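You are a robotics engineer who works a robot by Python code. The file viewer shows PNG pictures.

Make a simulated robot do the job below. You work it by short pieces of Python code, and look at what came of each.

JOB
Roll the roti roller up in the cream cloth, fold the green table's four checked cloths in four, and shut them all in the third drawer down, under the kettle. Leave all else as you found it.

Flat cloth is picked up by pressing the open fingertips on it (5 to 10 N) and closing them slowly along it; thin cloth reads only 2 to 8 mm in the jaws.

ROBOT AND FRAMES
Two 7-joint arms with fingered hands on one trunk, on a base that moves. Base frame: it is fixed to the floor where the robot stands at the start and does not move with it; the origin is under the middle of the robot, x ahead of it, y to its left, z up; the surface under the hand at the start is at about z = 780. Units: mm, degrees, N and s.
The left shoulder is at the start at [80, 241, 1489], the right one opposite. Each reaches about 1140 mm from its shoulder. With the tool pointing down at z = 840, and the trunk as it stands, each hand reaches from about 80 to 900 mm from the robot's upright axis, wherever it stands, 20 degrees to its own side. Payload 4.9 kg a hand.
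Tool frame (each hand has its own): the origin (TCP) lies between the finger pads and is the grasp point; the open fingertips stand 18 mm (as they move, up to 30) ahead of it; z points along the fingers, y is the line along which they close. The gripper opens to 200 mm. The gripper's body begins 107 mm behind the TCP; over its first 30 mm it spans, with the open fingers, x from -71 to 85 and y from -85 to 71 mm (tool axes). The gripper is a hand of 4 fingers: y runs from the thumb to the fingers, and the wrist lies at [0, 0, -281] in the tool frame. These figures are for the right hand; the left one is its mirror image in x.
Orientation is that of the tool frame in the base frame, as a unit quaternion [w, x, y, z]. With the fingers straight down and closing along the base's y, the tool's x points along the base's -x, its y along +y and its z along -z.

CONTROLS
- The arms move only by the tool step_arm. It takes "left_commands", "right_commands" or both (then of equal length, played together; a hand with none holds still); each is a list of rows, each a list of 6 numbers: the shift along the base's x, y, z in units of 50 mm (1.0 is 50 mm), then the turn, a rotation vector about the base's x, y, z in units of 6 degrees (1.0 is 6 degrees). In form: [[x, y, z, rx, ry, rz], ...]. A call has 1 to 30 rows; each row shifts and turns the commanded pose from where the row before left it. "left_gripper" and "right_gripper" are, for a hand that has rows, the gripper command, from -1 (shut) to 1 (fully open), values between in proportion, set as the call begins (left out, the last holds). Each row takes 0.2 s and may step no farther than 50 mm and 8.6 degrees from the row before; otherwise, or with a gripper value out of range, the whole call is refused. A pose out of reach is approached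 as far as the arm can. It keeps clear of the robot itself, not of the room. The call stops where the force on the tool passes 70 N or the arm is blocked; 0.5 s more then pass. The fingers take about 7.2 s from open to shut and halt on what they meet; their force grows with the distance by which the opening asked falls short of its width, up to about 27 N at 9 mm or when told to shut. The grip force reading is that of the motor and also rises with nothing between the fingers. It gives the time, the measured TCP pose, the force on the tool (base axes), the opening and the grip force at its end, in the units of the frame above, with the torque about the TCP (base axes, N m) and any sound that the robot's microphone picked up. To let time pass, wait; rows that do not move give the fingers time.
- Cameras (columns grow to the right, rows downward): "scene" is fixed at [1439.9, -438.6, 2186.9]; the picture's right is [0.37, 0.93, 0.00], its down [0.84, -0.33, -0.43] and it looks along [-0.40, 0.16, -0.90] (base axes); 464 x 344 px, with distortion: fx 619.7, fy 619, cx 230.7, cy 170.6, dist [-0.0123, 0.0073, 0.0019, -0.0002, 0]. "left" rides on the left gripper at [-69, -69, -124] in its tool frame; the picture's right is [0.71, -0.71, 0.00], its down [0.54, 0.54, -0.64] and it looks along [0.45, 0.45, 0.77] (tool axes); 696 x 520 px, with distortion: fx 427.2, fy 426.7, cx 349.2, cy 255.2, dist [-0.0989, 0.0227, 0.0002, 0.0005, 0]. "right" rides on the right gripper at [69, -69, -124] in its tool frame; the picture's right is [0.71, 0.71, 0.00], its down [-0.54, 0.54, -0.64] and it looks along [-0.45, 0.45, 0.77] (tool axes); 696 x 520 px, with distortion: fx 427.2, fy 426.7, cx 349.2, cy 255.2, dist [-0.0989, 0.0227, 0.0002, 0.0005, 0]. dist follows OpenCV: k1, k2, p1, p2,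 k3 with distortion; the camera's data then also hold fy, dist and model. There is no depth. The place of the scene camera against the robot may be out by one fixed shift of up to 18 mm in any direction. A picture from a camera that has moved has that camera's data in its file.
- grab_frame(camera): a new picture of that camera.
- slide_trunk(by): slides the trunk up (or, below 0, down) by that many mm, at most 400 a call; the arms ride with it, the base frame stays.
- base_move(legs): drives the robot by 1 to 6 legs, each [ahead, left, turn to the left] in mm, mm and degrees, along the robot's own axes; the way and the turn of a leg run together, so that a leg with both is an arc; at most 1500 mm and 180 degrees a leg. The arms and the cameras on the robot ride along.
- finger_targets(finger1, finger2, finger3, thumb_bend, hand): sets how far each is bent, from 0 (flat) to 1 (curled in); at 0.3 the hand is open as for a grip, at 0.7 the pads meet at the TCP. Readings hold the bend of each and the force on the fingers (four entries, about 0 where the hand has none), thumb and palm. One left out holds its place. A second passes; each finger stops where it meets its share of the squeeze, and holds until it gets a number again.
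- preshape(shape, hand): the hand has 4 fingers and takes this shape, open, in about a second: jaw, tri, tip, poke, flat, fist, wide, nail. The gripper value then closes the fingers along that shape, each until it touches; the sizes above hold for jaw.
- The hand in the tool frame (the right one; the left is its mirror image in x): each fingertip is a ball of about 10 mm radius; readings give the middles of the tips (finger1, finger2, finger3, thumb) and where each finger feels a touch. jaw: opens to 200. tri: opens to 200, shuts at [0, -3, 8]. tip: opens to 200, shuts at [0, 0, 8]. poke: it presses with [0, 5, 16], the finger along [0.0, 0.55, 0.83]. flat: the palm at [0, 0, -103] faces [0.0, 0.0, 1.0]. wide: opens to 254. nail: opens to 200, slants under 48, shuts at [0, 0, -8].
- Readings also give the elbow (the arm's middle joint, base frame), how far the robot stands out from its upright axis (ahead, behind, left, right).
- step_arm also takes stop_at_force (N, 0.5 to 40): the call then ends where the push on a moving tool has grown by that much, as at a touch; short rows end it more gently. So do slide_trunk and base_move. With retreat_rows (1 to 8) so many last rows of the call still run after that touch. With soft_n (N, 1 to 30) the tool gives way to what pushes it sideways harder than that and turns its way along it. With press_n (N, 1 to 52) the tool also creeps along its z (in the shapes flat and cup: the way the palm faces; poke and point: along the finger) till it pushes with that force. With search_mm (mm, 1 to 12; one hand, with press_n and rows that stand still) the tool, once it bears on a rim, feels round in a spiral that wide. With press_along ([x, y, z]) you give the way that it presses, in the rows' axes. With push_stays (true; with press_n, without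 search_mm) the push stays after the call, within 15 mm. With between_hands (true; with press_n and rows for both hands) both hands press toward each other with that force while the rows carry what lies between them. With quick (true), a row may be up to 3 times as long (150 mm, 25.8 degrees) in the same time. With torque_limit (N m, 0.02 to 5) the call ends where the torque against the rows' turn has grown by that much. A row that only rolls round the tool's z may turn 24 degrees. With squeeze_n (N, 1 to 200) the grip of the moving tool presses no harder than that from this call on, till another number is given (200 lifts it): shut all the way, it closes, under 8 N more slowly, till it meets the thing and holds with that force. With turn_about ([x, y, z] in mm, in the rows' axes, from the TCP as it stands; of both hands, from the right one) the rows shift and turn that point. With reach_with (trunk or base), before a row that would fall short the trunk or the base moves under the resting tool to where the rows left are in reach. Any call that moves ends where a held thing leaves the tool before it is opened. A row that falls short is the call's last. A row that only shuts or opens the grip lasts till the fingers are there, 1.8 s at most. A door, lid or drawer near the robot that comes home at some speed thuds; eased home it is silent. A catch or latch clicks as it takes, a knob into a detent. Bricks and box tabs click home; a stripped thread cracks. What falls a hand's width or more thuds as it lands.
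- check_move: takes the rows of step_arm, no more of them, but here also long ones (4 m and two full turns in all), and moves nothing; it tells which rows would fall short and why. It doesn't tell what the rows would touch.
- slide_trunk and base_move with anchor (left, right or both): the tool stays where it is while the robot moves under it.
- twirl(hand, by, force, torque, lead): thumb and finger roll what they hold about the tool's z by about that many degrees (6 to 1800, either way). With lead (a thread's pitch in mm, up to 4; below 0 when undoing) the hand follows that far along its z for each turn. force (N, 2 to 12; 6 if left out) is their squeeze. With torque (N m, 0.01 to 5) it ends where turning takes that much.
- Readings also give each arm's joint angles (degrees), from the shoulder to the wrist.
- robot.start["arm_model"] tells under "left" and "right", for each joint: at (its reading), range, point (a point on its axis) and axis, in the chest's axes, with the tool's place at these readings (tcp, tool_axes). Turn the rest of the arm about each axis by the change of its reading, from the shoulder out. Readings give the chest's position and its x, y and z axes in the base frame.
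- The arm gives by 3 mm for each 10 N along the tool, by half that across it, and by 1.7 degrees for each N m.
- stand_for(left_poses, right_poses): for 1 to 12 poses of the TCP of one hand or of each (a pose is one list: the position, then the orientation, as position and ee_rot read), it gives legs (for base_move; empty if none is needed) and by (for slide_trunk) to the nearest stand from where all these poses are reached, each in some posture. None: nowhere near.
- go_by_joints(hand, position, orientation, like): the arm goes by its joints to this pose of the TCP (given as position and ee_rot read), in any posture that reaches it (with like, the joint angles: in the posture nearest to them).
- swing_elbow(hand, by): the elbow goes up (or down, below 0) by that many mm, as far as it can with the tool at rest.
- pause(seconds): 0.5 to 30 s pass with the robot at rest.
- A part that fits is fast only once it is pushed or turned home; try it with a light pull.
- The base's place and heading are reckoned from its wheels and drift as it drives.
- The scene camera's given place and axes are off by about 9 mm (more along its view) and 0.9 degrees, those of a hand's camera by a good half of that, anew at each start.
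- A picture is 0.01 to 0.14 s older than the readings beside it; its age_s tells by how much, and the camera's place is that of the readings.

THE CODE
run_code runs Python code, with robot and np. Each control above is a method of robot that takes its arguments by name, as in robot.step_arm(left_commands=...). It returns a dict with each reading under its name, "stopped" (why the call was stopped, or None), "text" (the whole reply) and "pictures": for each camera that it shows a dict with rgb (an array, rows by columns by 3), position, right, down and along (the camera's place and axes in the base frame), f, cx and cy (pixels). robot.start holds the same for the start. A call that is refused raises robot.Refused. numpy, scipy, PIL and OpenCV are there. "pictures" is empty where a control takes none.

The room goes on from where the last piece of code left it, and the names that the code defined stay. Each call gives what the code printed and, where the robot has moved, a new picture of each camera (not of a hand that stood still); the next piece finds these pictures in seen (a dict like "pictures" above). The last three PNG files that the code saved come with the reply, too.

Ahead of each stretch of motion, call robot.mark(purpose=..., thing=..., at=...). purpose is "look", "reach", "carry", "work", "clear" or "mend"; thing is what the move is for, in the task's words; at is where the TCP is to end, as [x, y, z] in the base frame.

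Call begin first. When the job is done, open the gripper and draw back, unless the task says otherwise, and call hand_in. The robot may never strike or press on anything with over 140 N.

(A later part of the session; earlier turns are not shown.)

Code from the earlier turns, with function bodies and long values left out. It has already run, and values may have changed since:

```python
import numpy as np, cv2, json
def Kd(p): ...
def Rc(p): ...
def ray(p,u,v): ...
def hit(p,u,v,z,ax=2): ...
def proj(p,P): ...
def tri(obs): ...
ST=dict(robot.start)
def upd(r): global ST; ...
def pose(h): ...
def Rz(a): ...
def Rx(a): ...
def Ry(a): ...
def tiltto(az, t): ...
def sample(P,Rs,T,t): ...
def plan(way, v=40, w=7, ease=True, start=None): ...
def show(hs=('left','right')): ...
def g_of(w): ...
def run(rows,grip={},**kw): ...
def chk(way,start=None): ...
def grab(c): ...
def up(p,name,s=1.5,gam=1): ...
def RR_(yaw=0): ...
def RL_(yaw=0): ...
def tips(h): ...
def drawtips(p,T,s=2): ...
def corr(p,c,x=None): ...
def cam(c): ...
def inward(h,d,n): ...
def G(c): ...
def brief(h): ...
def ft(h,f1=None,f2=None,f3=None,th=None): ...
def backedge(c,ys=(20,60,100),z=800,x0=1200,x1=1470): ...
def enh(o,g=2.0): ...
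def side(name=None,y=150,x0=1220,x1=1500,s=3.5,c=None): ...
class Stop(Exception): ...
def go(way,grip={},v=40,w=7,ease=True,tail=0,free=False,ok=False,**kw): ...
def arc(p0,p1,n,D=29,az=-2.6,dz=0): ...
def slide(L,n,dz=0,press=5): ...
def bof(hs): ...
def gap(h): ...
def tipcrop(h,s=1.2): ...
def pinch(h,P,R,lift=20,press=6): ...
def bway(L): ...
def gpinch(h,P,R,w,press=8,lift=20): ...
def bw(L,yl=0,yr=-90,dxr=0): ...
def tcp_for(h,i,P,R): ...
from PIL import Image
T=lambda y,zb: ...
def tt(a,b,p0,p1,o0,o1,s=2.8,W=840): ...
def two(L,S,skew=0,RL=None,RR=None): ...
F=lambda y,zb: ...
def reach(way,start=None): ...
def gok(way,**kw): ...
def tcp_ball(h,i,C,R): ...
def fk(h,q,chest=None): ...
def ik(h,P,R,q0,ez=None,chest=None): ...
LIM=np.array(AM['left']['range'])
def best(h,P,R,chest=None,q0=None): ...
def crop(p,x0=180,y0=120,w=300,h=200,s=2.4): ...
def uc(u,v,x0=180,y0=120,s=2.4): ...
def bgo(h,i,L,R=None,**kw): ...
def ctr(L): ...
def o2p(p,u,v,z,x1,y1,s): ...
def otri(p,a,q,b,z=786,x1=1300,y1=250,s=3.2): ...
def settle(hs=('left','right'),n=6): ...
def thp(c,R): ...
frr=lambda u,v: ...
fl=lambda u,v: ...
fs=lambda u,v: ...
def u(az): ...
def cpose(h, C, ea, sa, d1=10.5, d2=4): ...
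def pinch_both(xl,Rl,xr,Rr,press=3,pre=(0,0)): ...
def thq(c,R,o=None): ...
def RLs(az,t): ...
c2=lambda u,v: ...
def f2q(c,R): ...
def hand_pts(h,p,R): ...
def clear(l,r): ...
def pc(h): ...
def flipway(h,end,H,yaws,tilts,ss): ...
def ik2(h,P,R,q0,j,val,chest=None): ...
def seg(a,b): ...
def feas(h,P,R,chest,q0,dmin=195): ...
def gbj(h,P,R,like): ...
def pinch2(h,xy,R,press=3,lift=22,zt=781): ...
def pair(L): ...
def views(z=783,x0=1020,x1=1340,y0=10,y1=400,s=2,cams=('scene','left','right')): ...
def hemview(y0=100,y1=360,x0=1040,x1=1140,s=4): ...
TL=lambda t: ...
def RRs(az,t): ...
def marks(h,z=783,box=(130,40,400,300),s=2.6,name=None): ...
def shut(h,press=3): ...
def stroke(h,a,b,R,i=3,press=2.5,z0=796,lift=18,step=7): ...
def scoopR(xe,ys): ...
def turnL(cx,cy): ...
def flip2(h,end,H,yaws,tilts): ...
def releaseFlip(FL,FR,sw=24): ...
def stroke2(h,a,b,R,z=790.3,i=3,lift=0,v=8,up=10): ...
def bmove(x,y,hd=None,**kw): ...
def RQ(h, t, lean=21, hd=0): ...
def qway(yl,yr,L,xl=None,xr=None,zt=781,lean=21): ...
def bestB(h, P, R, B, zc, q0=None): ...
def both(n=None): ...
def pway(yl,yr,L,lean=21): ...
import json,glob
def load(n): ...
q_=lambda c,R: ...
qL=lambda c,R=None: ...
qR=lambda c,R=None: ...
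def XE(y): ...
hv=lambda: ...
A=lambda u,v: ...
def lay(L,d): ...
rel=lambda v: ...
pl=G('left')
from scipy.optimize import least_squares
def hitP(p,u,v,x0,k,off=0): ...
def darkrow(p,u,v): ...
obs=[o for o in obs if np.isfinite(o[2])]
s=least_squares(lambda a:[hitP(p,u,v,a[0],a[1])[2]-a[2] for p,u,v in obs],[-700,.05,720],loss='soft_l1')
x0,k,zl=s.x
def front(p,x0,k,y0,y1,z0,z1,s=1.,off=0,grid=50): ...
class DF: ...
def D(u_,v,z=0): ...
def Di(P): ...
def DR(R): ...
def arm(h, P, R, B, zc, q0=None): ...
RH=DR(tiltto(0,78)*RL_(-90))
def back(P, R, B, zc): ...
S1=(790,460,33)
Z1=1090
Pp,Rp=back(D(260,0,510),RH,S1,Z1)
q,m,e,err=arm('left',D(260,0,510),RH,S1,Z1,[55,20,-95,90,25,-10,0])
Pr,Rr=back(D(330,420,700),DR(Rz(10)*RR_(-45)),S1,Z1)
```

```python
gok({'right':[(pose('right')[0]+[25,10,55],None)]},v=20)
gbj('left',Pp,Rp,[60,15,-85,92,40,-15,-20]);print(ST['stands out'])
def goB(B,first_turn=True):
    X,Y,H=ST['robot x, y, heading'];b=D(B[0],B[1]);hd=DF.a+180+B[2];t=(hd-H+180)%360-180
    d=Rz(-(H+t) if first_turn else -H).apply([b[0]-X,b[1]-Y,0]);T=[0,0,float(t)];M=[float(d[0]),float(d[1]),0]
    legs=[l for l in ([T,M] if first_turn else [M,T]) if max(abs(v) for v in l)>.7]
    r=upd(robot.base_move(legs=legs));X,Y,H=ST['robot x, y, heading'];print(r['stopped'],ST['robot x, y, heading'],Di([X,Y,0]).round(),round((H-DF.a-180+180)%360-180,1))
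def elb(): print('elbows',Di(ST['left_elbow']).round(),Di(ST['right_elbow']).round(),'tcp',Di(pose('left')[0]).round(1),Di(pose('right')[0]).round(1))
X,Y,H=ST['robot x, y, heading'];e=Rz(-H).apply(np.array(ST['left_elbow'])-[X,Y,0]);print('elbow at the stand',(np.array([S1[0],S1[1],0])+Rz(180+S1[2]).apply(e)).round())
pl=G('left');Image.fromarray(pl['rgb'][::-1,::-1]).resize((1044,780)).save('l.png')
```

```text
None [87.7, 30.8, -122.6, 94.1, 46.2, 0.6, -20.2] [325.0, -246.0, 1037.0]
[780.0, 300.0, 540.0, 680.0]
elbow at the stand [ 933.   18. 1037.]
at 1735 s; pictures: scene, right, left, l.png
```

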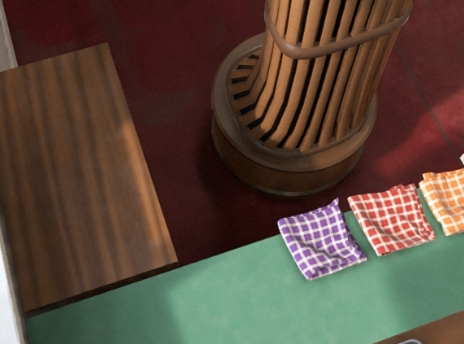

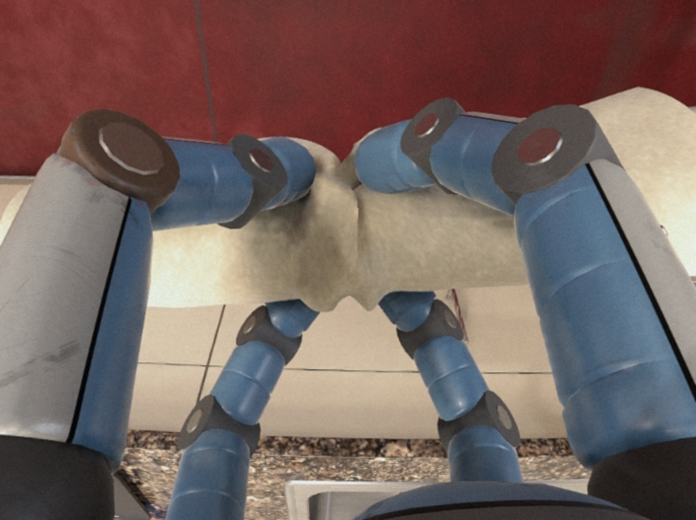

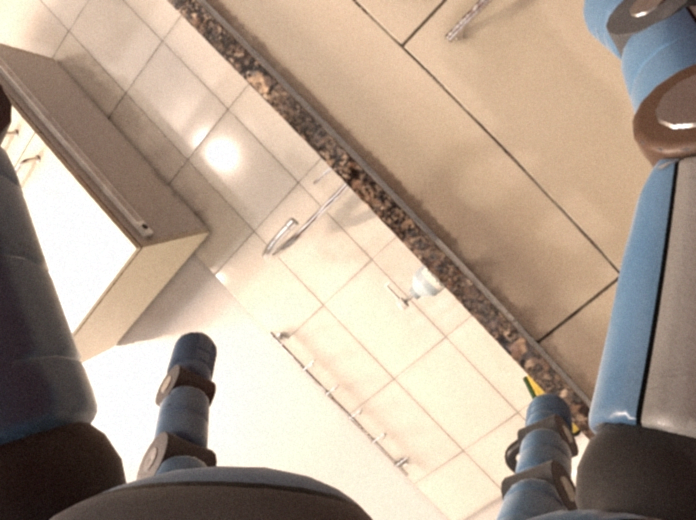

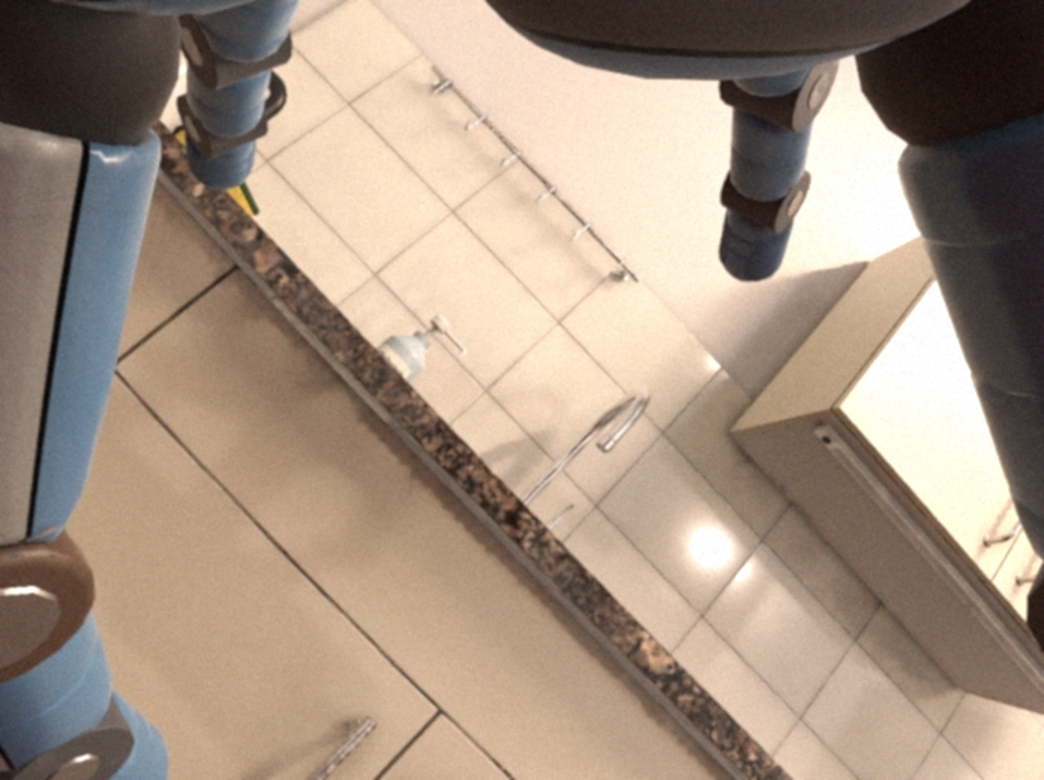

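```python
S1=(765,480,33)
goB(S1);elb()
r=upd(robot.slide_trunk(by=-340));print(r['stopped'],ST['chest position']);elb();brief('right')
pl=G('left');pr=G('right')
Image.fromarray(front(pl,x0,k,-760,0,250,950,1.4)).save('l.png')
```

```text
None [64.7, 23.3, -150.4] [772. 481.   0.] 33.7
elbows [ 919.   37. 1037.] [ 148.  782. 1402.] tcp [246.6   7.8 854.2] [ 164.4  370.8 1055.5]
None [60.2, 19.3, 1092.1]
elbows [918.  37. 697.] [ 148.  782. 1062.] tcp [246.    6.9 514.2] [163.8 370.4 716.1]
right 1744.6 [-549.4, -43.4, 716.1] F [0.2, 2.1, -0.5] w 48.2 g 18.2 b [0.64, 0.62, 0.61, 0.61] tips [[26.0, 4.4], [31.7, 6.0], [-33.4, 5.0], [-29.9, 6.6]]
at 1745 s; pictures: scene, right, left, l.png
```

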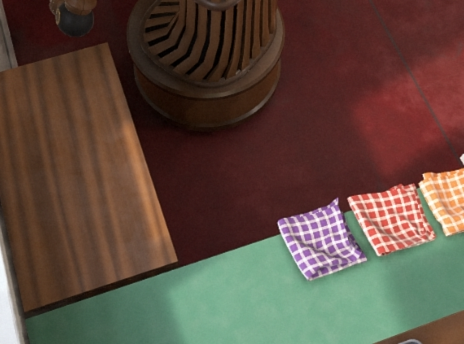

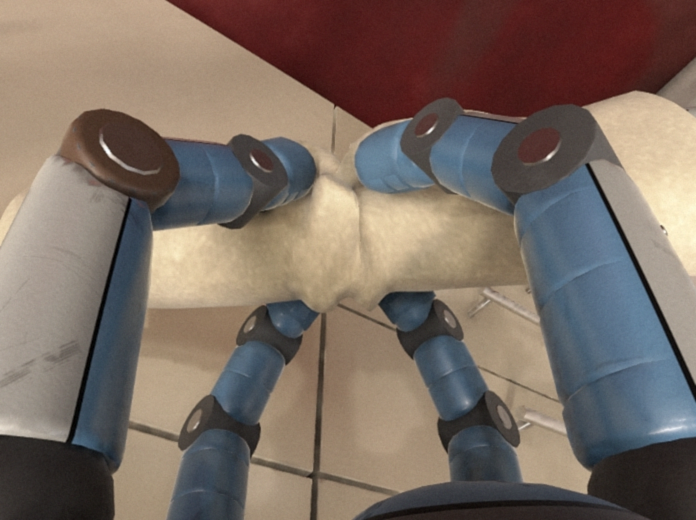

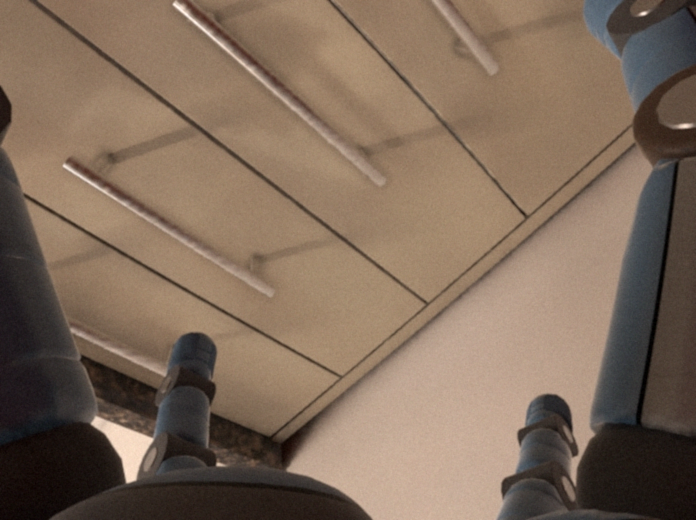

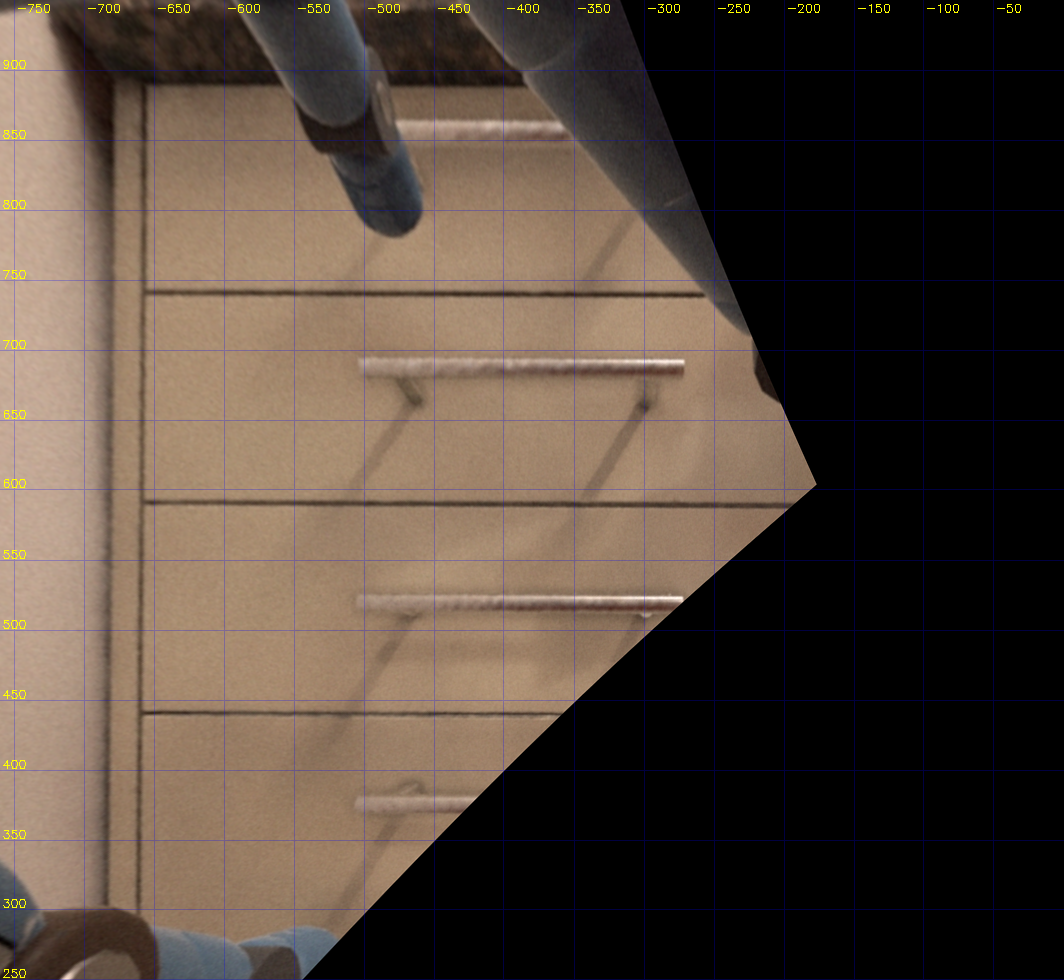

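```python
import inspect
pl=G('left');pr=G('right');ps=G('scene')
Image.fromarray(cv2.resize(pl['rgb'],None,fx=1.5,fy=1.5,interpolation=cv2.INTER_CUBIC)).save('a.png')
Image.fromarray(cv2.resize(pr['rgb'],None,fx=1.5,fy=1.5,interpolation=cv2.INTER_CUBIC)).save('b.png')
Image.fromarray(cv2.resize(ps['rgb'],None,fx=2,fy=2,interpolation=cv2.INTER_CUBIC)).save('c.png')
for p in (pl,pr): print(Di(p['position']).round(),Rz(-DF.a).apply(p['along']).round(2))
elb();print(ST['robot x, y, heading'],ST['chest position'],ST['left_joint angles'],ST['right_joint angles'])
print(sorted(glob.glob('pics/*.png'),key=lambda s:int(s.split('/')[1].split('_')[0]))[-20:])
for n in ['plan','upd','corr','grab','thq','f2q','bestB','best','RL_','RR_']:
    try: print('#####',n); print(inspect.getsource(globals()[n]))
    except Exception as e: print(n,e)
```

```text
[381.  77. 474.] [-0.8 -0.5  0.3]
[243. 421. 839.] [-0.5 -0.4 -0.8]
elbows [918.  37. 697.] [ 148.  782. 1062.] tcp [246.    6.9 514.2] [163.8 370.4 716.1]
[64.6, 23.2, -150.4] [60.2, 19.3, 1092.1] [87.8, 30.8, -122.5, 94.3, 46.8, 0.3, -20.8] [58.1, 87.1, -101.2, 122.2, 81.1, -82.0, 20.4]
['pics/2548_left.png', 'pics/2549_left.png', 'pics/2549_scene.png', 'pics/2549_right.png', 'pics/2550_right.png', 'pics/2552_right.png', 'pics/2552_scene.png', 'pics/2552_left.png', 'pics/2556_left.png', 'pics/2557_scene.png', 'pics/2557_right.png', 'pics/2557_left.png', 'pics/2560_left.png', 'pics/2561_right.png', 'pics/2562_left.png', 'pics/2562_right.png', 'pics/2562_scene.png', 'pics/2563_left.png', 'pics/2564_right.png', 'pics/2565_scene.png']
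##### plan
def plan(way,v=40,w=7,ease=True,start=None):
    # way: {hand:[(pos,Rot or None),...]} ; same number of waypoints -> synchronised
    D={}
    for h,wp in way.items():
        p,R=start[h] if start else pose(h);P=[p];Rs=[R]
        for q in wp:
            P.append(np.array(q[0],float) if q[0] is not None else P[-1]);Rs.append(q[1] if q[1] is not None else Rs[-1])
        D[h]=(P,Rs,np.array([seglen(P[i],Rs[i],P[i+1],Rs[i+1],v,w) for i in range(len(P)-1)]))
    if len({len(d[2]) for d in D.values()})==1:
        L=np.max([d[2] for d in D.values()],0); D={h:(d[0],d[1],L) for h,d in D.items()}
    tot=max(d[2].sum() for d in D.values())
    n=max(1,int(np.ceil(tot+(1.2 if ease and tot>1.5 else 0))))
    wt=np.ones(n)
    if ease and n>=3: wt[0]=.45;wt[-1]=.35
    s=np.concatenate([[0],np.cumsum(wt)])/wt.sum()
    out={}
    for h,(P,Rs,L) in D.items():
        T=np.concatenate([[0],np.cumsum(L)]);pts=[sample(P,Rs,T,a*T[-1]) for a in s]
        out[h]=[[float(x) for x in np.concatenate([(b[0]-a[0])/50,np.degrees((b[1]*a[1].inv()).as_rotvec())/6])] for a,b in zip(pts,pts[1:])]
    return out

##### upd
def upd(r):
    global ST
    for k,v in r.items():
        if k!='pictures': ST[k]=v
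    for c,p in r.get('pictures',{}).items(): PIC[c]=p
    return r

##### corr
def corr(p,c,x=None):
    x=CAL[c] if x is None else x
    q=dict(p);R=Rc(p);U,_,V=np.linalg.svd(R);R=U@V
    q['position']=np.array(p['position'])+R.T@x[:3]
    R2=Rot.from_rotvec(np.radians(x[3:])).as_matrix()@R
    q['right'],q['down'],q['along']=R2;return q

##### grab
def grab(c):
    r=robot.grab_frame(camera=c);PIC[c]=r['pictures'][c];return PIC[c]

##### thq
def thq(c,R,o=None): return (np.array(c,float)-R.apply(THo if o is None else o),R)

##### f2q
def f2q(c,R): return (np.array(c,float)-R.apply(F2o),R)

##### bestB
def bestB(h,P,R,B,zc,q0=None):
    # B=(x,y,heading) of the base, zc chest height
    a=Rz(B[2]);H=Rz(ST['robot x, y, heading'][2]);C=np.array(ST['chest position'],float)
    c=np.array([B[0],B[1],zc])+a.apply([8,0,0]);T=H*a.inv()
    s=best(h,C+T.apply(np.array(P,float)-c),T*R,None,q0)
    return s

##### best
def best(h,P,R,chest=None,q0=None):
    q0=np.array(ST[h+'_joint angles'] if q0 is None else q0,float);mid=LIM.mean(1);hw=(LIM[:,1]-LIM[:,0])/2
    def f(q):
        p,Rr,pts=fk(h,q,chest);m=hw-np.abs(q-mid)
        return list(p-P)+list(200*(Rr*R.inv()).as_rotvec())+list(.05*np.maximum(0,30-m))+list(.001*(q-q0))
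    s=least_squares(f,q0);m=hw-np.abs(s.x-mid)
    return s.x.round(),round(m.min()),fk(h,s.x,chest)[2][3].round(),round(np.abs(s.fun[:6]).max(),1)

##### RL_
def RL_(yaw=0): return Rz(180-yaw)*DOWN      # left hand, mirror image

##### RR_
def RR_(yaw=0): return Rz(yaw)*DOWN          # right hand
at 1745 s; pictures: a.png, b.png, c.png
```

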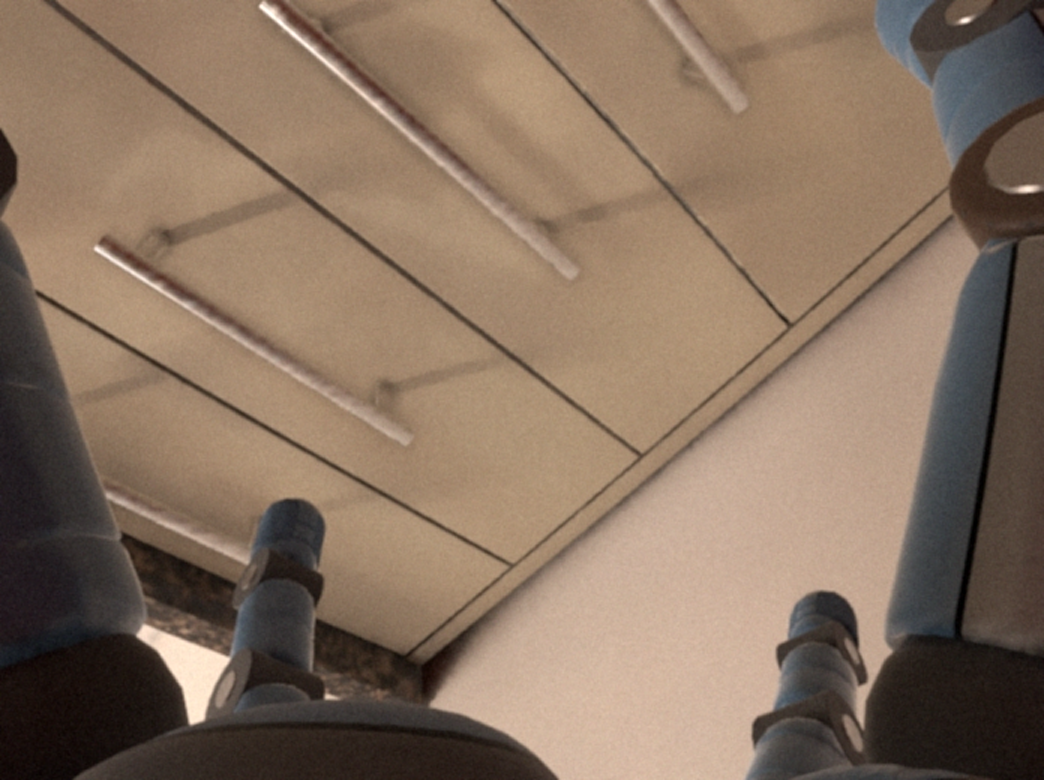

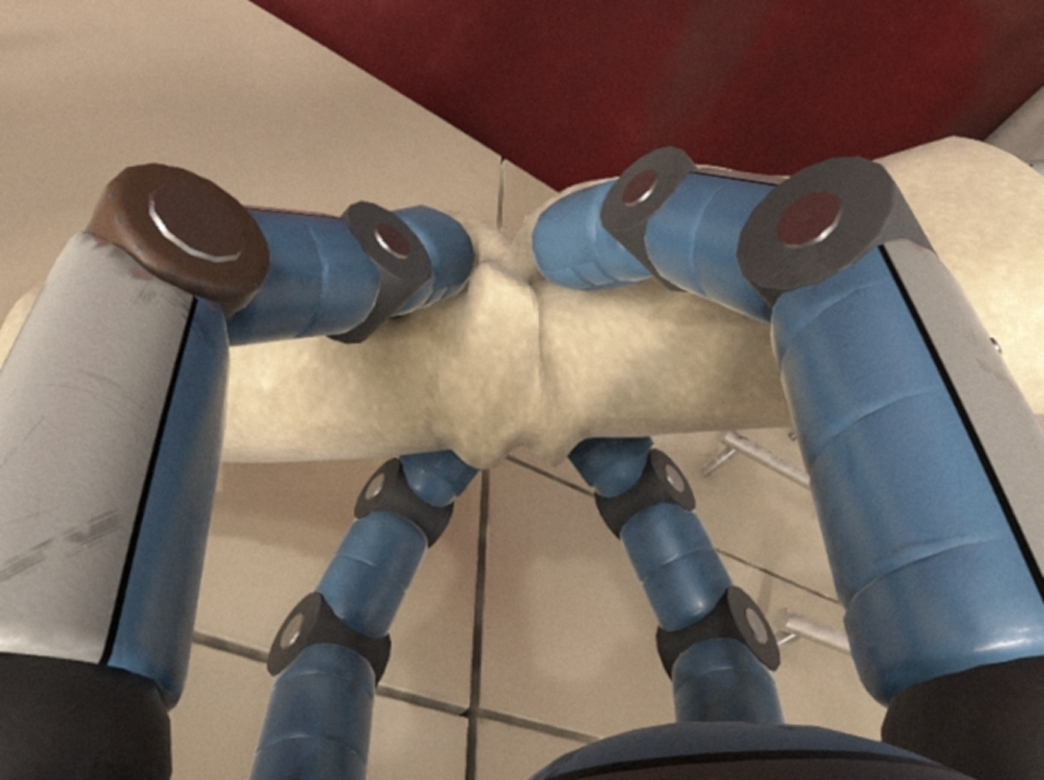

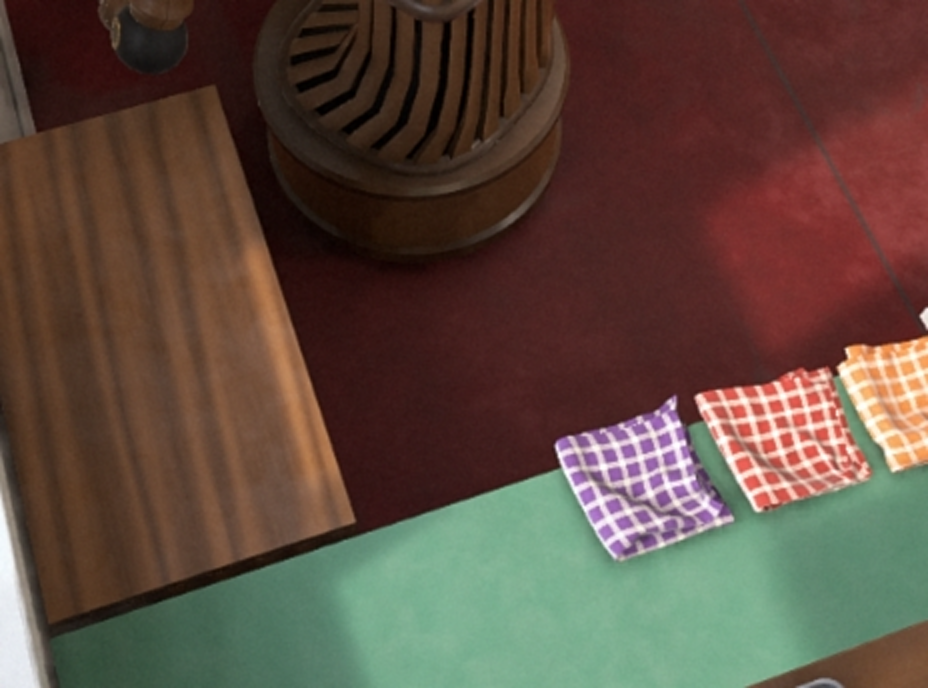

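```python
names=['2549_left','2552_left','2557_left','2549_right','2552_right','2557_right']
ims=[]
for n in names:
    p=load(n);print(n,Di(p['position']).round(),Rz(-DF.a).apply(p['along']).round(2));ims.append(p['rgb'])
Image.fromarray(np.vstack([np.hstack(ims[:3]),np.hstack(ims[3:])])).save('a.png')
for uv in [(484.7,290),(520,410)]:
    for uv2 in [(176,3),(65,163)]:
        X,e=tri([(pr,*uv),(pl,*uv2)]);print(uv,uv2,Di(X).round(1),e)
Image.fromarray(np.hstack([crop(pl,150,0,120,90,6),crop(pr,450,260,120,90,6)])).save('b.png')
```

```text
2549_left [ 657.  436. 1040.] [-1.  -0.1 -0.1]
2552_left [ 657.  436. 1040.] [-1.  -0.1 -0.1]
2557_left [608. 539. 813.] [-1.   0.   0.3]
2549_right [ 640.  894. 1123.] [-0.7 -0.  -0.8]
2552_right [ 640.  894. 1123.] [-0.7 -0.  -0.8]
2557_right [ 664.  906. 1178.] [-0.7 -0.  -0.8]
(484.7, 290) (176, 3) [ 53.5 119.7 515.6] [0.9 0.9]
(484.7, 290) (65, 163) [ 99.8 146.1 603.3] [41.2 41.2]
(520, 410) (176, 3) [ 10.7  94.2 571.5] [60.1 60.1]
(520, 410) (65, 163) [ 52.1 122.5 659.4] [0.7 0.7]
at 1745 s; pictures: b.png
```

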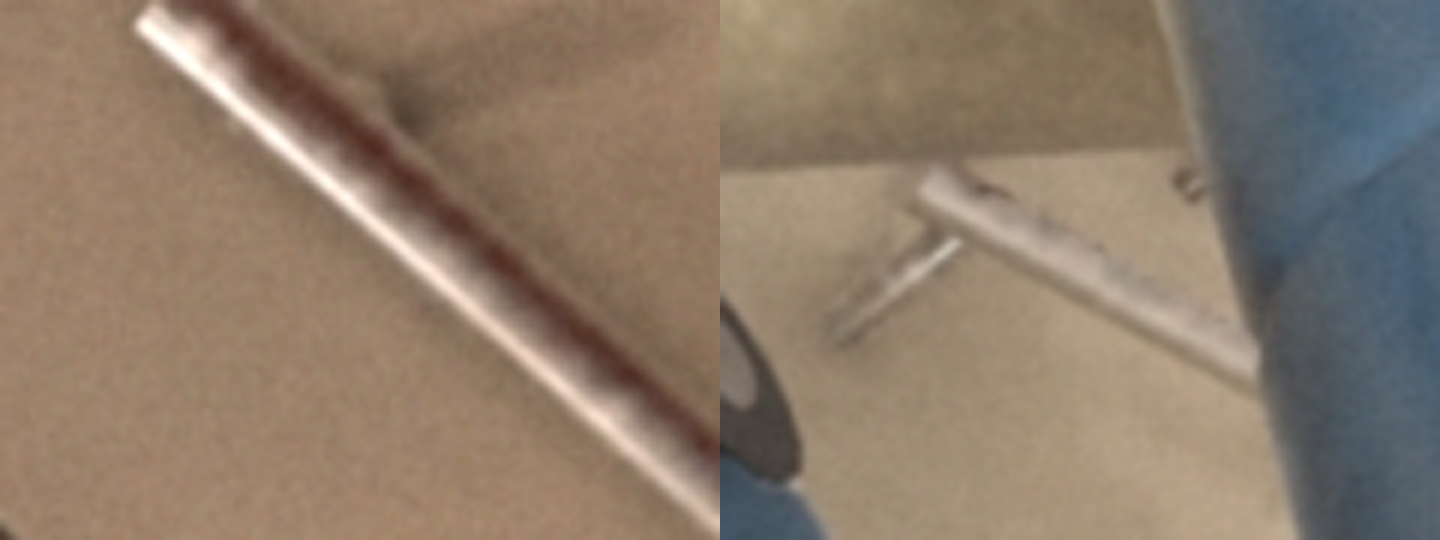

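```python
print('bar2 far end',Di(hit(pl,272.5,292.5,659.4)).round(1))
def hitU(p,a,b,u0):
    o=Di(p['position']);r=Rz(-DF.a).apply(ray(p,a,b));return o+r*(u0-o[0])/r[0]
for u0 in (45,50,53,58):
    print(u0,[hitU(pl,a,b,u0).round(1) for a,b in [(176,3),(383,182),(65,163),(272.5,292.5),(494.5,72)]])
# post foot in right cam: at z 515.6
print('post',Di(hit(pr,470,316,515.6)).round(1),Di(hit(pr,490,299,515.6)).round(1))
# gaps in left cam: same z at both ends gives the heading of the front
for u0 in (10,15,20,25):
    print(u0,[hitU(pl,a/1.5,b/1.5,u0).round(1) for a,b in [(45,0),(641,456),(497,0),(790,325),(38,293),(512,566),(407,656)]])
Image.fromarray(np.hstack([crop(pl,340,140,120,90,6),crop(pl,230,240,120,90,6)])).save('b.png')
```

```text
bar2 far end [ 51.3 -78.  659.4]
45 [array([ 45. , 121.4, 516.1]), array([ 45. , -82.3, 514.3]), array([ 45. , 123.1, 664.1]), array([ 45. , -80.9, 662.9]), array([ 45. , -83.7, 388.4])]
50 [array([ 50. , 120.7, 515.5]), array([ 50. , -79.9, 513.7]), array([ 50. , 122.4, 661.2]), array([ 50. , -78.6, 660.1]), array([ 50. , -81.3, 389.6])]
53 [array([ 53. , 120.3, 515.1]), array([ 53. , -78.5, 513.4]), array([ 53. , 122. , 659.5]), array([ 53. , -77.2, 658.4]), array([ 53. , -79.9, 390.4])]
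58 [array([ 58. , 119.7, 514.5]), array([ 58. , -76.1, 512.8]), array([ 58. , 121.3, 656.7]), array([ 58. , -74.8, 655.6]), array([ 58. , -77.5, 391.7])]
post [ 13.5 102.2 515.6] [ 46.3 103.2 515.6]
10 [array([ 10. , 205.2, 587.2]), array([  10. , -249.7,  588.7]), array([ 10. ,  42.1, 440. ]), array([  10. , -250. ,  441.5]), array([ 10. , 140.9, 732.6]), array([  10. , -248.8,  735.1]), array([  10. , -249.8,  878.5])]
15 [array([ 15. , 203.5, 585.7]), array([  15. , -245.3,  587.2]), array([ 15. ,  42.5, 440.5]), array([  15. , -245.6,  441.9]), array([ 15. , 140. , 729.1]), array([  15. , -244.4,  731.6]), array([  15. , -245.4,  873.1])]
20 [array([ 20. , 201.7, 584.1]), array([  20. , -240.9,  585.6]), array([ 20. ,  43. , 440.9]), array([  20. , -241.2,  442.3]), array([ 20. , 139.2, 725.6]), array([  20. , -240. ,  728.1]), array([  20. , -241. ,  867.6])]
25 [array([ 25. , 200. , 582.6]), array([  25. , -236.5,  584.1]), array([ 25. ,  43.5, 441.4]), array([  25. , -236.8,  442.8]), array([ 25. , 138.3, 722.2]), array([  25. , -235.6,  724.6]), array([  25. , -236.6,  862.2])]
at 1745 s; pictures: b.png
```

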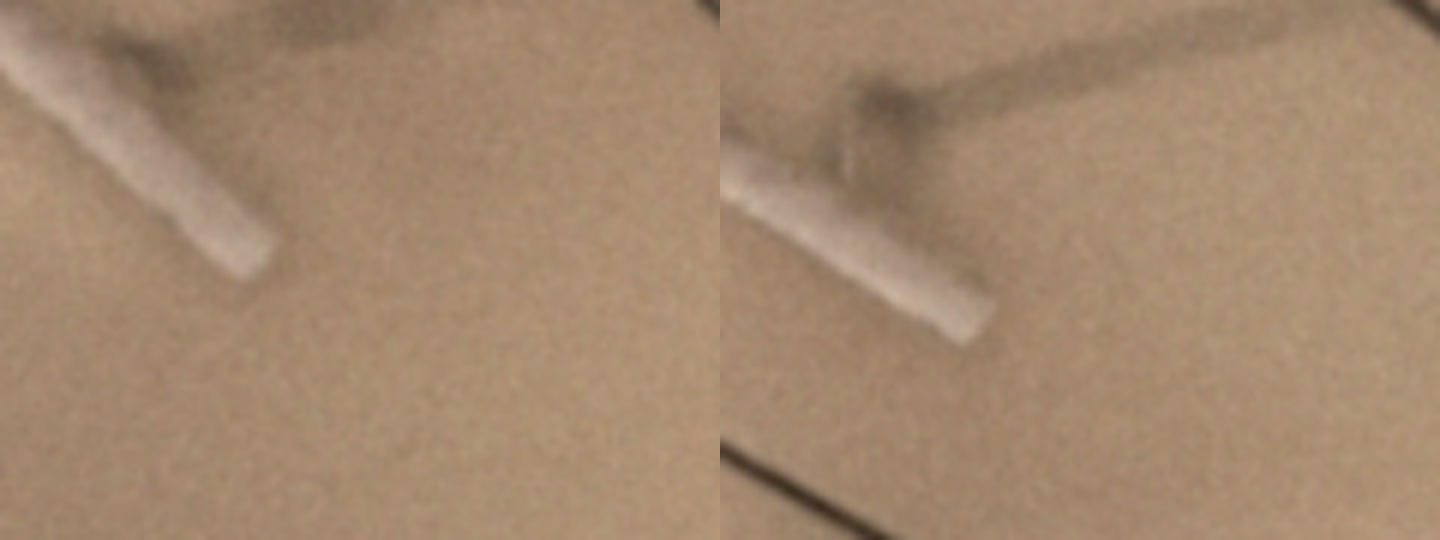

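```python
Bn=(772,481,33.7)
q0=None
for uu in (150,47,150,250,350,450,500):
    q,m,e,err=arm('left',D(uu,21,514.5),RH,Bn,1092,q0);q0=q;print(uu,q,m,e,err)
print(LIM)
chk({'left':[(D(100,21,525),RH),(D(47,21,514),RH),(D(460,21,514),RH)]})
print(ST['left_fingertips'],ST['left_bend'],ST['left_width'])
print([k for k in ST if not k.startswith('left') and not k.startswith('right')])
print(ST['robot stands out'] if 'robot stands out' in ST else '')
```

```text
150 [  64.   26. -101.   83.   46.   -2.  -21.] 43 [823.  42. 685.] 0.0
47 [ 34.  30. -78.  67.  50.   2. -20.] 65 [713.  36. 708.] 0.0
150 [  64.   26. -101.   83.   48.   -2.  -22.] 43 [823.  43. 685.] 0.0
250 [  79.   38. -125.   95.   95.   10.  -61.] 22 [909. -18. 725.] 0.0
350 [  83.   52. -141.  103.   89.   23.  -48.] 6 [966. -75. 789.] 0.0
450 [  88.   61. -152.  108.   81.   33.  -40.] -5 [1018.  -96.  842.] 0.0
500 [  91.   65. -157.  110.   76.   37.  -36.] -10 [1045.  -97.  865.] 0.0
[[-107.  107.]
 [ -66.  124.]
 [-147.  147.]
 [   2.  147.]
 [-164.  164.]
 [-115.  115.]
 [-172.  172.]]
left hand would fall short: row 6 (row 6: joint 1, 3 at its end (1 is at the shoulder); short by 24.0 mm and 0.0 degrees; another posture of the arm reaches the last pose; with reach_with the robot looks for a place from which the rows are in reach)
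left fingertips at the last pose, as now bent (base frame): [[-256.0, -268.0, 516.0], [-311.0, -410.0, 619.0], [-277.0, -559.0, 516.0], [-265.0, -414.0, 404.0]]
[[-146.3, -0.5, -12.5], [0.2, 109.9, 8.7], [145.8, -0.9, -12.9], [0.5, -110.0, 8.1]] [0.0, 0.3, 0.0, 0.3] 199.1
['stopped', 'text', 'clock', 'trunk travel left (down, up)', 'robot x, y, heading', 'stands out', 'chest position', 'chest axes', 'pictures', 'arm_model', 'stopped in row 5 (right hand)', 'stopped in row 3 (right hand)', 'stopped in row 1 (right hand)', 'stopped in row 4 (right hand)', 'stopped in row 1 (left hand)', 'stopped in row 8 (right hand)', 'stopped in row 3 (left hand)', 'stopped in row 4 (left hand)', 'stopped in row 17 (left hand)', 'stopped in row 8 (left hand)', 'stopped in row 6 (left hand)', 'stopped in row 9 (left hand)', 'stopped in row 7 (right hand)', 'stopped in row 6 (right hand)']
at 1745 s; pictures: scene
```

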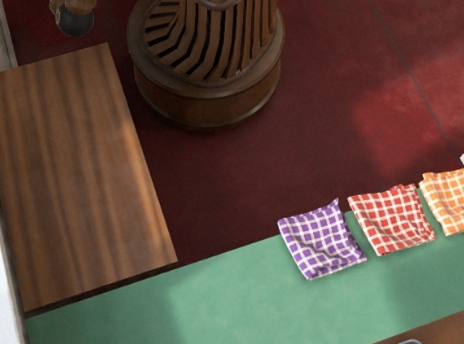

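```python
print(ST['stands out'],ST['trunk travel left (down, up)'])
for B in [(772,481,33.7),(850,481,33.7),(900,481,33.7),(850,520,45),(772,560,45),(772,481,50)]:
  for zc in (1092,1200,1300):
    q0=None;out=[]
    for uu in (47,250,400,500):
        q,m,e,err=arm('left',D(uu,21,514.5),RH,B,zc,q0);q0=q;out.append((m,[int(x) for x in e],err))
    print(B,zc,out)
```

```text
[780.0, 300.0, 540.0, 680.0] [-111.0, 729.0]
(772, 481, 33.7) 1092 [(65, [714, 35, 708], np.float64(0.0)), (22, [909, -18, 725], np.float64(0.0)), (0, [992, -89, 817], np.float64(0.0)), (-10, [1045, -97, 865], np.float64(0.0))]
(772, 481, 33.7) 1200 [(36, [626, 41, 854], np.float64(0.0)), (27, [875, 46, 793], np.float64(0.0)), (0, [965, -39, 864], np.float64(0.0)), (-11, [1016, -54, 902], np.float64(0.0))]
(772, 481, 33.7) 1300 [(9, [575, 132, 951], np.float64(23.9)), (32, [781, 39, 899], np.float64(0.0)), (6, [921, 31, 907], np.float64(0.0)), (-8, [975, 6, 936], np.float64(0.0))]
(850, 481, 33.7) 1092 [(47, [687, 21, 770], np.float64(0.0)), (36, [924, 45, 684], np.float64(0.0)), (10, [1029, -63, 772], np.float64(0.0)), (-2, [1081, -92, 828], np.float64(0.0))]
(850, 481, 33.7) 1200 [(9, [611, 128, 888], np.float64(11.5)), (-45, [618, 294, 872], np.float64(0.1)), (-62, [631, 314, 863], np.float64(0.1)), (-68, [736, 359, 809], np.float64(0.1))]
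(850, 481, 33.7) 1300 [(9, [622, 140, 975], np.float64(49.2)), (27, [765, 81, 906], np.float64(0.0)), (24, [948, 75, 880], np.float64(0.0)), (2, [1012, 23, 914], np.float64(0.0))]
(900, 481, 33.7) 1092 [(26, [657, 66, 813], np.float64(0.0)), (52, [922, 41, 688], np.float64(0.0)), (18, [1050, -34, 740], np.float64(0.0)), (4, [1106, -82, 802], np.float64(0.0))]
(900, 481, 33.7) 1200 [(9, [643, 134, 905], np.float64(31.5)), (-37, [652, 265, 883], np.float64(0.1)), (-57, [664, 303, 876], np.float64(0.1)), (-65, [725, 337, 837], np.float64(0.1))]
(900, 481, 33.7) 1300 [(9, [656, 144, 989], np.float64(69.0)), (9, [738, 124, 929], np.float64(6.1)), (30, [937, 44, 893], np.float64(0.0)), (11, [1032, 44, 897], np.float64(0.0))]
(850, 520, 45) 1092 [(9, [632, 152, 824], np.float64(2.6)), (-55, [560, 138, 969], np.float64(0.0)), (-73, [589, 74, 975], np.float64(0.0)), (-80, [700, -53, 974], np.float64(0.1))]
(850, 520, 45) 1200 [(9, [644, 167, 910], np.float64(39.5)), (47, [842, 54, 837], np.float64(0.0)), (30, [1015, 96, 797], np.float64(0.0)), (12, [1096, 70, 830], np.float64(0.0))]
(850, 520, 45) 1300 [(-42, [656, 179, 992], np.float64(77.6)), (-49, [737, 157, 936], np.float64(11.6)), (-21, [812, 266, 878], np.float64(0.1)), (30, [924, 288, 853], np.float64(0.0))]
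(772, 560, 45) 1092 [(43, [663, 67, 804], np.float64(0.0)), (34, [898, 37, 752], np.float64(0.0)), (18, [1042, 69, 760], np.float64(0.0)), (7, [1107, 47, 820], np.float64(0.0))]
(772, 560, 45) 1200 [(9, [598, 179, 891], np.float64(14.7)), (34, [837, 61, 843], np.float64(0.0)), (22, [995, 122, 816], np.float64(0.0)), (8, [1064, 94, 861], np.float64(0.0))]
(772, 560, 45) 1300 [(9, [606, 195, 976], np.float64(50.7)), (9, [700, 170, 924], np.float64(2.0)), (30, [907, 125, 900], np.float64(0.0)), (19, [993, 154, 900], np.float64(0.0))]
(772, 481, 50) 1092 [(47, [682, 31, 778], np.float64(0.0)), (38, [918, 38, 703], np.float64(0.0)), (14, [1056, 29, 737], np.float64(0.0)), (2, [1122, -2, 798], np.float64(0.0))]
(772, 481, 50) 1200 [(-38, [606, 143, 888], np.float64(11.7)), (6, [758, 296, 777], np.float64(0.0)), (30, [792, 362, 778], np.float64(0.0)), (32, [800, 380, 780], np.float64(0.0))]
(772, 481, 50) 1300 [(-37, [616, 156, 974], np.float64(48.6)), (-30, [695, 195, 910], np.float64(0.1)), (30, [853, 269, 854], np.float64(0.0)), (34, [841, 314, 859], np.float64(0.0))]
at 1745 s; pictures: none, as the robot has not moved
```

```python
RHt=lambda t,az=0: DR(Rz(az)*tiltto(0,t)*RL_(-90))
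for B in [(772,481,33.7),(830,481,33.7)]:
 for zc in (1092,1200,1280):
  for t in (65,55,45):
    q0=None;out=[]
    for uu in (47,250,400,500):
        q,m,e,err=arm('left',D(uu,21,514.5),RHt(t),B,zc,q0);q0=q;out.append((m,[int(x) for x in e],float(err)))
    print(B,zc,t,out,q)
```

```text
(772, 481, 33.7) 1092 65 [(72, [708, 26, 715], 0.0), (26, [905, -26, 730], 0.0), (4, [992, -106, 838], 0.0), (-7, [1046, -115, 895], 0.0)] [  90.   69. -154.  118.  -73.  -26.  117.]
(772, 481, 33.7) 1092 55 [(65, [684, -14, 750], 0.0), (31, [885, -40, 738], 0.0), (9, [985, -113, 844], 0.0), (-3, [1040, -126, 909], 0.0)] [  88.   71. -150.  124.  -37.  -25.   86.]
(772, 481, 33.7) 1092 45 [(60, [645, -48, 799], 0.0), (35, [845, -87, 775], 0.0), (15, [971, -114, 838], 0.0), (2, [1027, -135, 913], 0.0)] [  87.   71. -145.  127.   -5.  -31.   59.]
(772, 481, 33.7) 1200 65 [(50, [666, 47, 829], 0.0), (27, [883, 26, 803], 0.0), (1, [1018, 45, 832], 0.1), (-9, [1023, -80, 934], 0.0)] [  89.   59. -156.  101.  -93.  -26.  135.]
(772, 481, 33.7) 1200 55 [(54, [656, 28, 845], 0.0), (30, [871, 6, 813], 0.0), (6, [968, -74, 897], 0.0), (-6, [1020, -94, 949], 0.0)] [  88.   61. -153.  108.  -57.  -21.  101.]
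(772, 481, 33.7) 1200 45 [(55, [623, -2, 884], 0.0), (33, [836, -43, 845], 0.0), (10, [957, -76, 896], 0.0), (-2, [1010, -104, 956], 0.0)] [  87.   62. -149.  112.  -16.  -24.   64.]
(772, 481, 33.7) 1280 65 [(9, [561, 124, 945], 1.8), (-48, [503, 47, 1047], 0.0), (-62, [527, 31, 1028], 0.1), (-66, [583, -17, 1009], 0.1)] [ 12.  48. -15. -64. -37.  85.  -2.]
(772, 481, 33.7) 1280 55 [(28, [579, 60, 957], 0.0), (36, [845, 48, 870], 0.0), (6, [948, -35, 936], 0.0), (-6, [999, -61, 980], 0.0)] [  88.   53. -153.   94.  -78.  -18.  120.]
(772, 481, 33.7) 1280 45 [(31, [570, 50, 970], 0.0), (37, [823, 8, 891], 0.0), (10, [942, -41, 938], 0.0), (-3, [993, -74, 989], 0.0)] [  86.   54. -150.   99.  -26.  -18.   71.]
(830, 481, 33.7) 1092 65 [(60, [701, 27, 744], 0.0), (36, [914, 10, 702], 0.0), (12, [1019, -86, 799], 0.0), (-1, [1072, -112, 864], 0.0)] [  86.   64. -148.  116.  -60.  -24.  106.]
(830, 481, 33.7) 1092 55 [(61, [677, -9, 785], 0.0), (40, [885, -42, 736], 0.0), (17, [1010, -90, 799], 0.0), (4, [1066, -122, 873], 0.0)] [  85.   65. -143.  121.  -22.  -26.   72.]
(830, 481, 33.7) 1092 45 [(59, [638, -31, 837], 0.0), (41, [843, -89, 783], 0.0), (23, [994, -83, 786], 0.0), (9, [1052, -127, 871], 0.0)] [  84.   65. -138.  124.    6.  -35.   48.]
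(830, 481, 33.7) 1200 65 [(30, [625, 53, 891], 0.0), (41, [889, 54, 788], 0.0), (10, [998, -40, 857], 0.0), (-3, [1050, -74, 908], 0.0)] [  86.   54. -150.   99.  -86.  -22.  127.]
(830, 481, 33.7) 1200 55 [(36, [632, 47, 889], 0.0), (44, [876, 25, 802], 0.0), (14, [994, -47, 862], 0.0), (0, [1048, -86, 920], 0.0)] [  85.   56. -147.  105.  -41.  -19.   85.]
(830, 481, 33.7) 1200 45 [(36, [599, 33, 930], 0.0), (42, [839, -34, 843], 0.0), (19, [983, -44, 856], 0.0), (5, [1038, -92, 923], 0.0)] [  84.   56. -142.  109.   -3.  -26.   50.]
(830, 481, 33.7) 1280 65 [(9, [594, 132, 964], 22.5), (-40, [620, 286, 930], 0.0), (-58, [648, 322, 918], 0.0), (-64, [664, 319, 906], 0.1)] [-48.  30. -45. -62.  33.  81.  43.]
(830, 481, 33.7) 1280 55 [(9, [582, 130, 977], 17.7), (-47, [644, 315, 918], 0.0), (-64, [701, 364, 898], 0.0), (-71, [728, 376, 890], 0.0)] [-66.  26. -48. -69.  38.  68.  60.]
(830, 481, 33.7) 1280 45 [(9, [568, 130, 992], 17.4), (6, [681, -80, 1041], 0.1), (5, [837, -127, 1018], 0.0), (-1, [953, -121, 1008], 0.0)] [  69.   57. -148.   96.  147.   25.  -88.]
at 1745 s; pictures: none, as the robot has not moved
```

```python
BAR=D(52,21,514.5);R70=RHt(70);pre=BAR-R70.apply([0,0,55])
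robot.mark(purpose='reach',thing='handle of the third drawer',at=[float(v) for v in pre])
r=upd(robot.slide_trunk(by=110));print(r['stopped'],ST['chest position']);elb()
chk({'left':[(pre,R70),(BAR,R70),(D(150,21,514.5),R70),(D(300,21,514.5),RHt(50)),(D(450,21,514.5),RHt(50))]})
gok({'left':[(BAR-R70.apply([0,0,110]),R70),(pre,R70)]},grip={'left':27},v=9,w=3)
brief('left');elb();print(ST['left_joint angles'],ST['chest position'])
pl2=G('left');Image.fromarray(crop(pl2,0,0,696,520,1.5)).save('a.png')
print(proj(pl2,[D(52,21,514.5),D(52,-79,514),D(52,120,515)]))
```

```text
None [59.6, 19.1, 1202.6]
elbows [918.  36. 807.] [ 148.  781. 1172.] tcp [245.8   7.6 622.8] [163.8 370.  824. ]
every row is in reach
left fingertips at the last pose, as now bent (base frame): [[-269.0, -268.0, 523.0], [-367.0, -407.0, 594.0], [-290.0, -559.0, 524.0], [-225.0, -417.0, 426.0]]
left 1751.6 [-635.1, -387.7, 533.5] F [-0.2, -0.2, -2.1] w 25.6 g 0.0 b [0.0, 0.65, 0.0, 0.65] tips [[-144.8, -13.1], [23.8, 7.7], [145.8, -12.9], [-23.7, 9.5]] 
elbows [744.  41. 808.] [ 148.  782. 1173.] tcp [103.1  20.8 533.5] [163.5 370.2 825. ]
[41.5, 27.8, -87.1, 65.4, 49.8, 0.6, -20.2] [58.8, 19.2, 1202.6]
[[347.4 167.3]
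 [472.  276.4]
 [160.7   8.4]]
at 1752 s; pictures: scene, right, left, a.png
```

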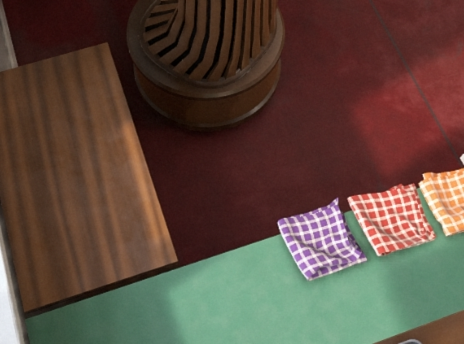

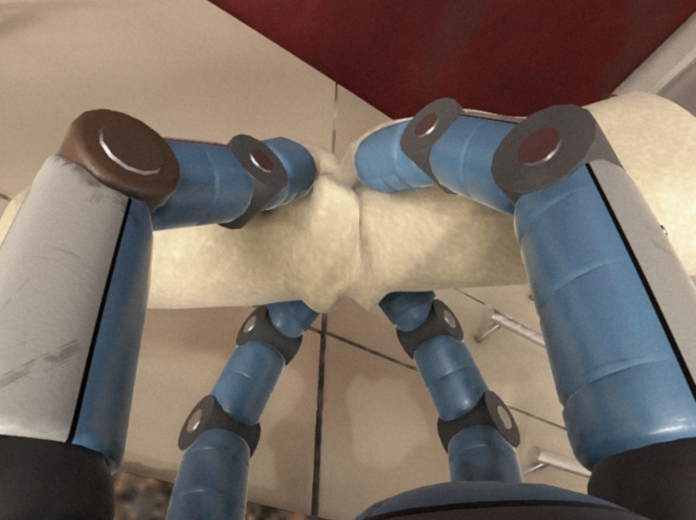

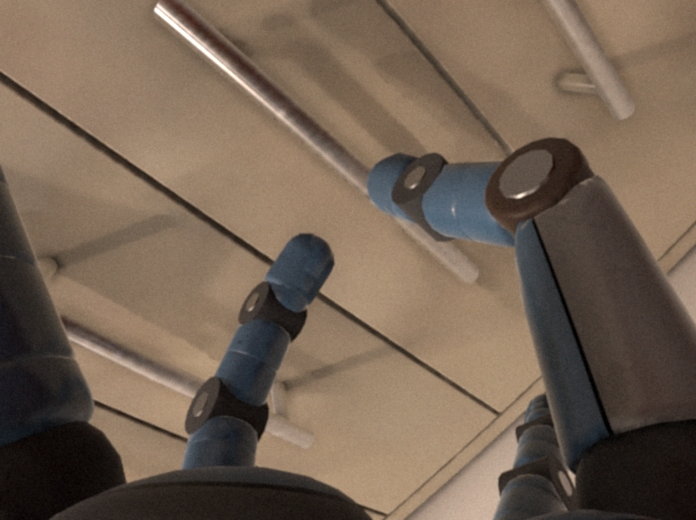

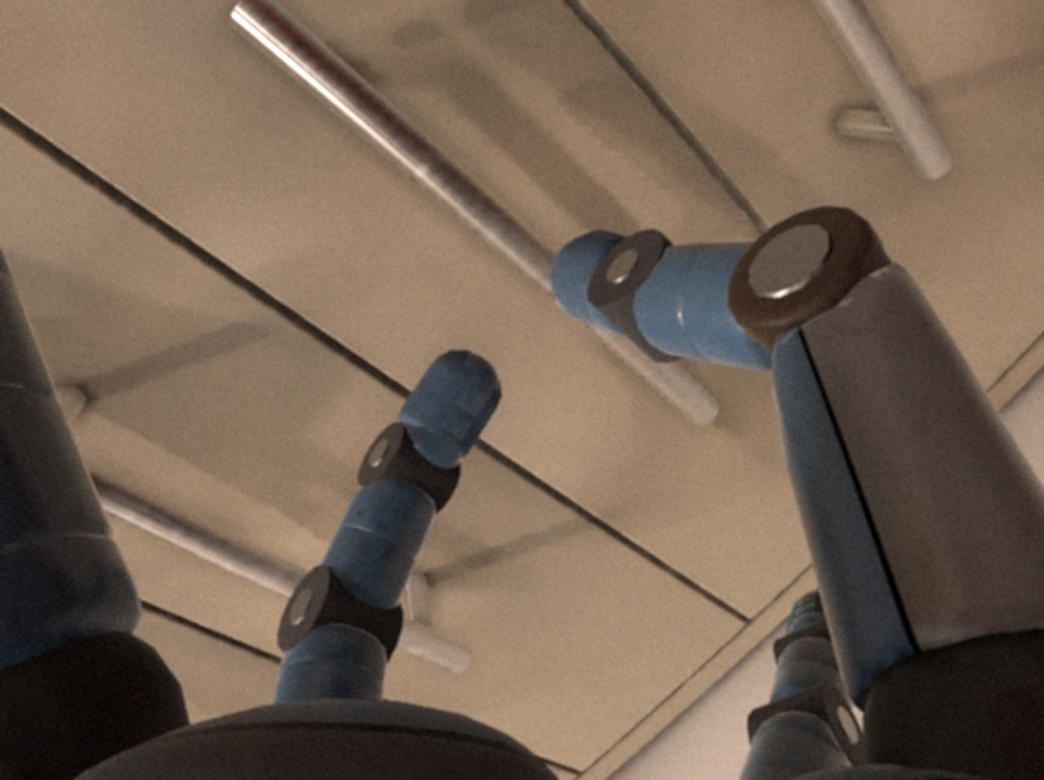

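```python
GP=BAR+R70.apply([0,0,4])
robot.mark(purpose='reach',thing='handle of the third drawer',at=[float(v) for v in GP])
r=go({'left':[(GP,R70)]},v=10,stop_at_force=9,ok=True)
brief('left')
if not r['stopped']:
    r=run({'left':[[0.]*6]*3},grip={'left':0},squeeze_n=200)
    brief('left');elb()
```

```text
left 1754.4 [-690.2, -383.9, 513.8] F [0.9, -0.7, -2.5] w 25.6 g 0.0 b [0.0, 0.65, 0.0, 0.65] tips [[-144.8, -13.1], [23.8, 7.7], [145.8, -12.9], [-23.7, 9.5]] 
left 1756.3 [-692.1, -382.9, 511.1] F [-6.4, -2.3, -4.4] w 0.7 g 26.8 b [0.17, 0.72, 0.16, 0.72] tips [[-130.0, -2.3], [5.7, 5.0], [130.2, -1.4], [-6.0, 5.7]] 
elbows [657.  34. 843.] [ 148.  782. 1173.] tcp [ 45.9  21.5 511.1] [163.1 370.1 824.9]
at 1756 s; pictures: scene, left
```

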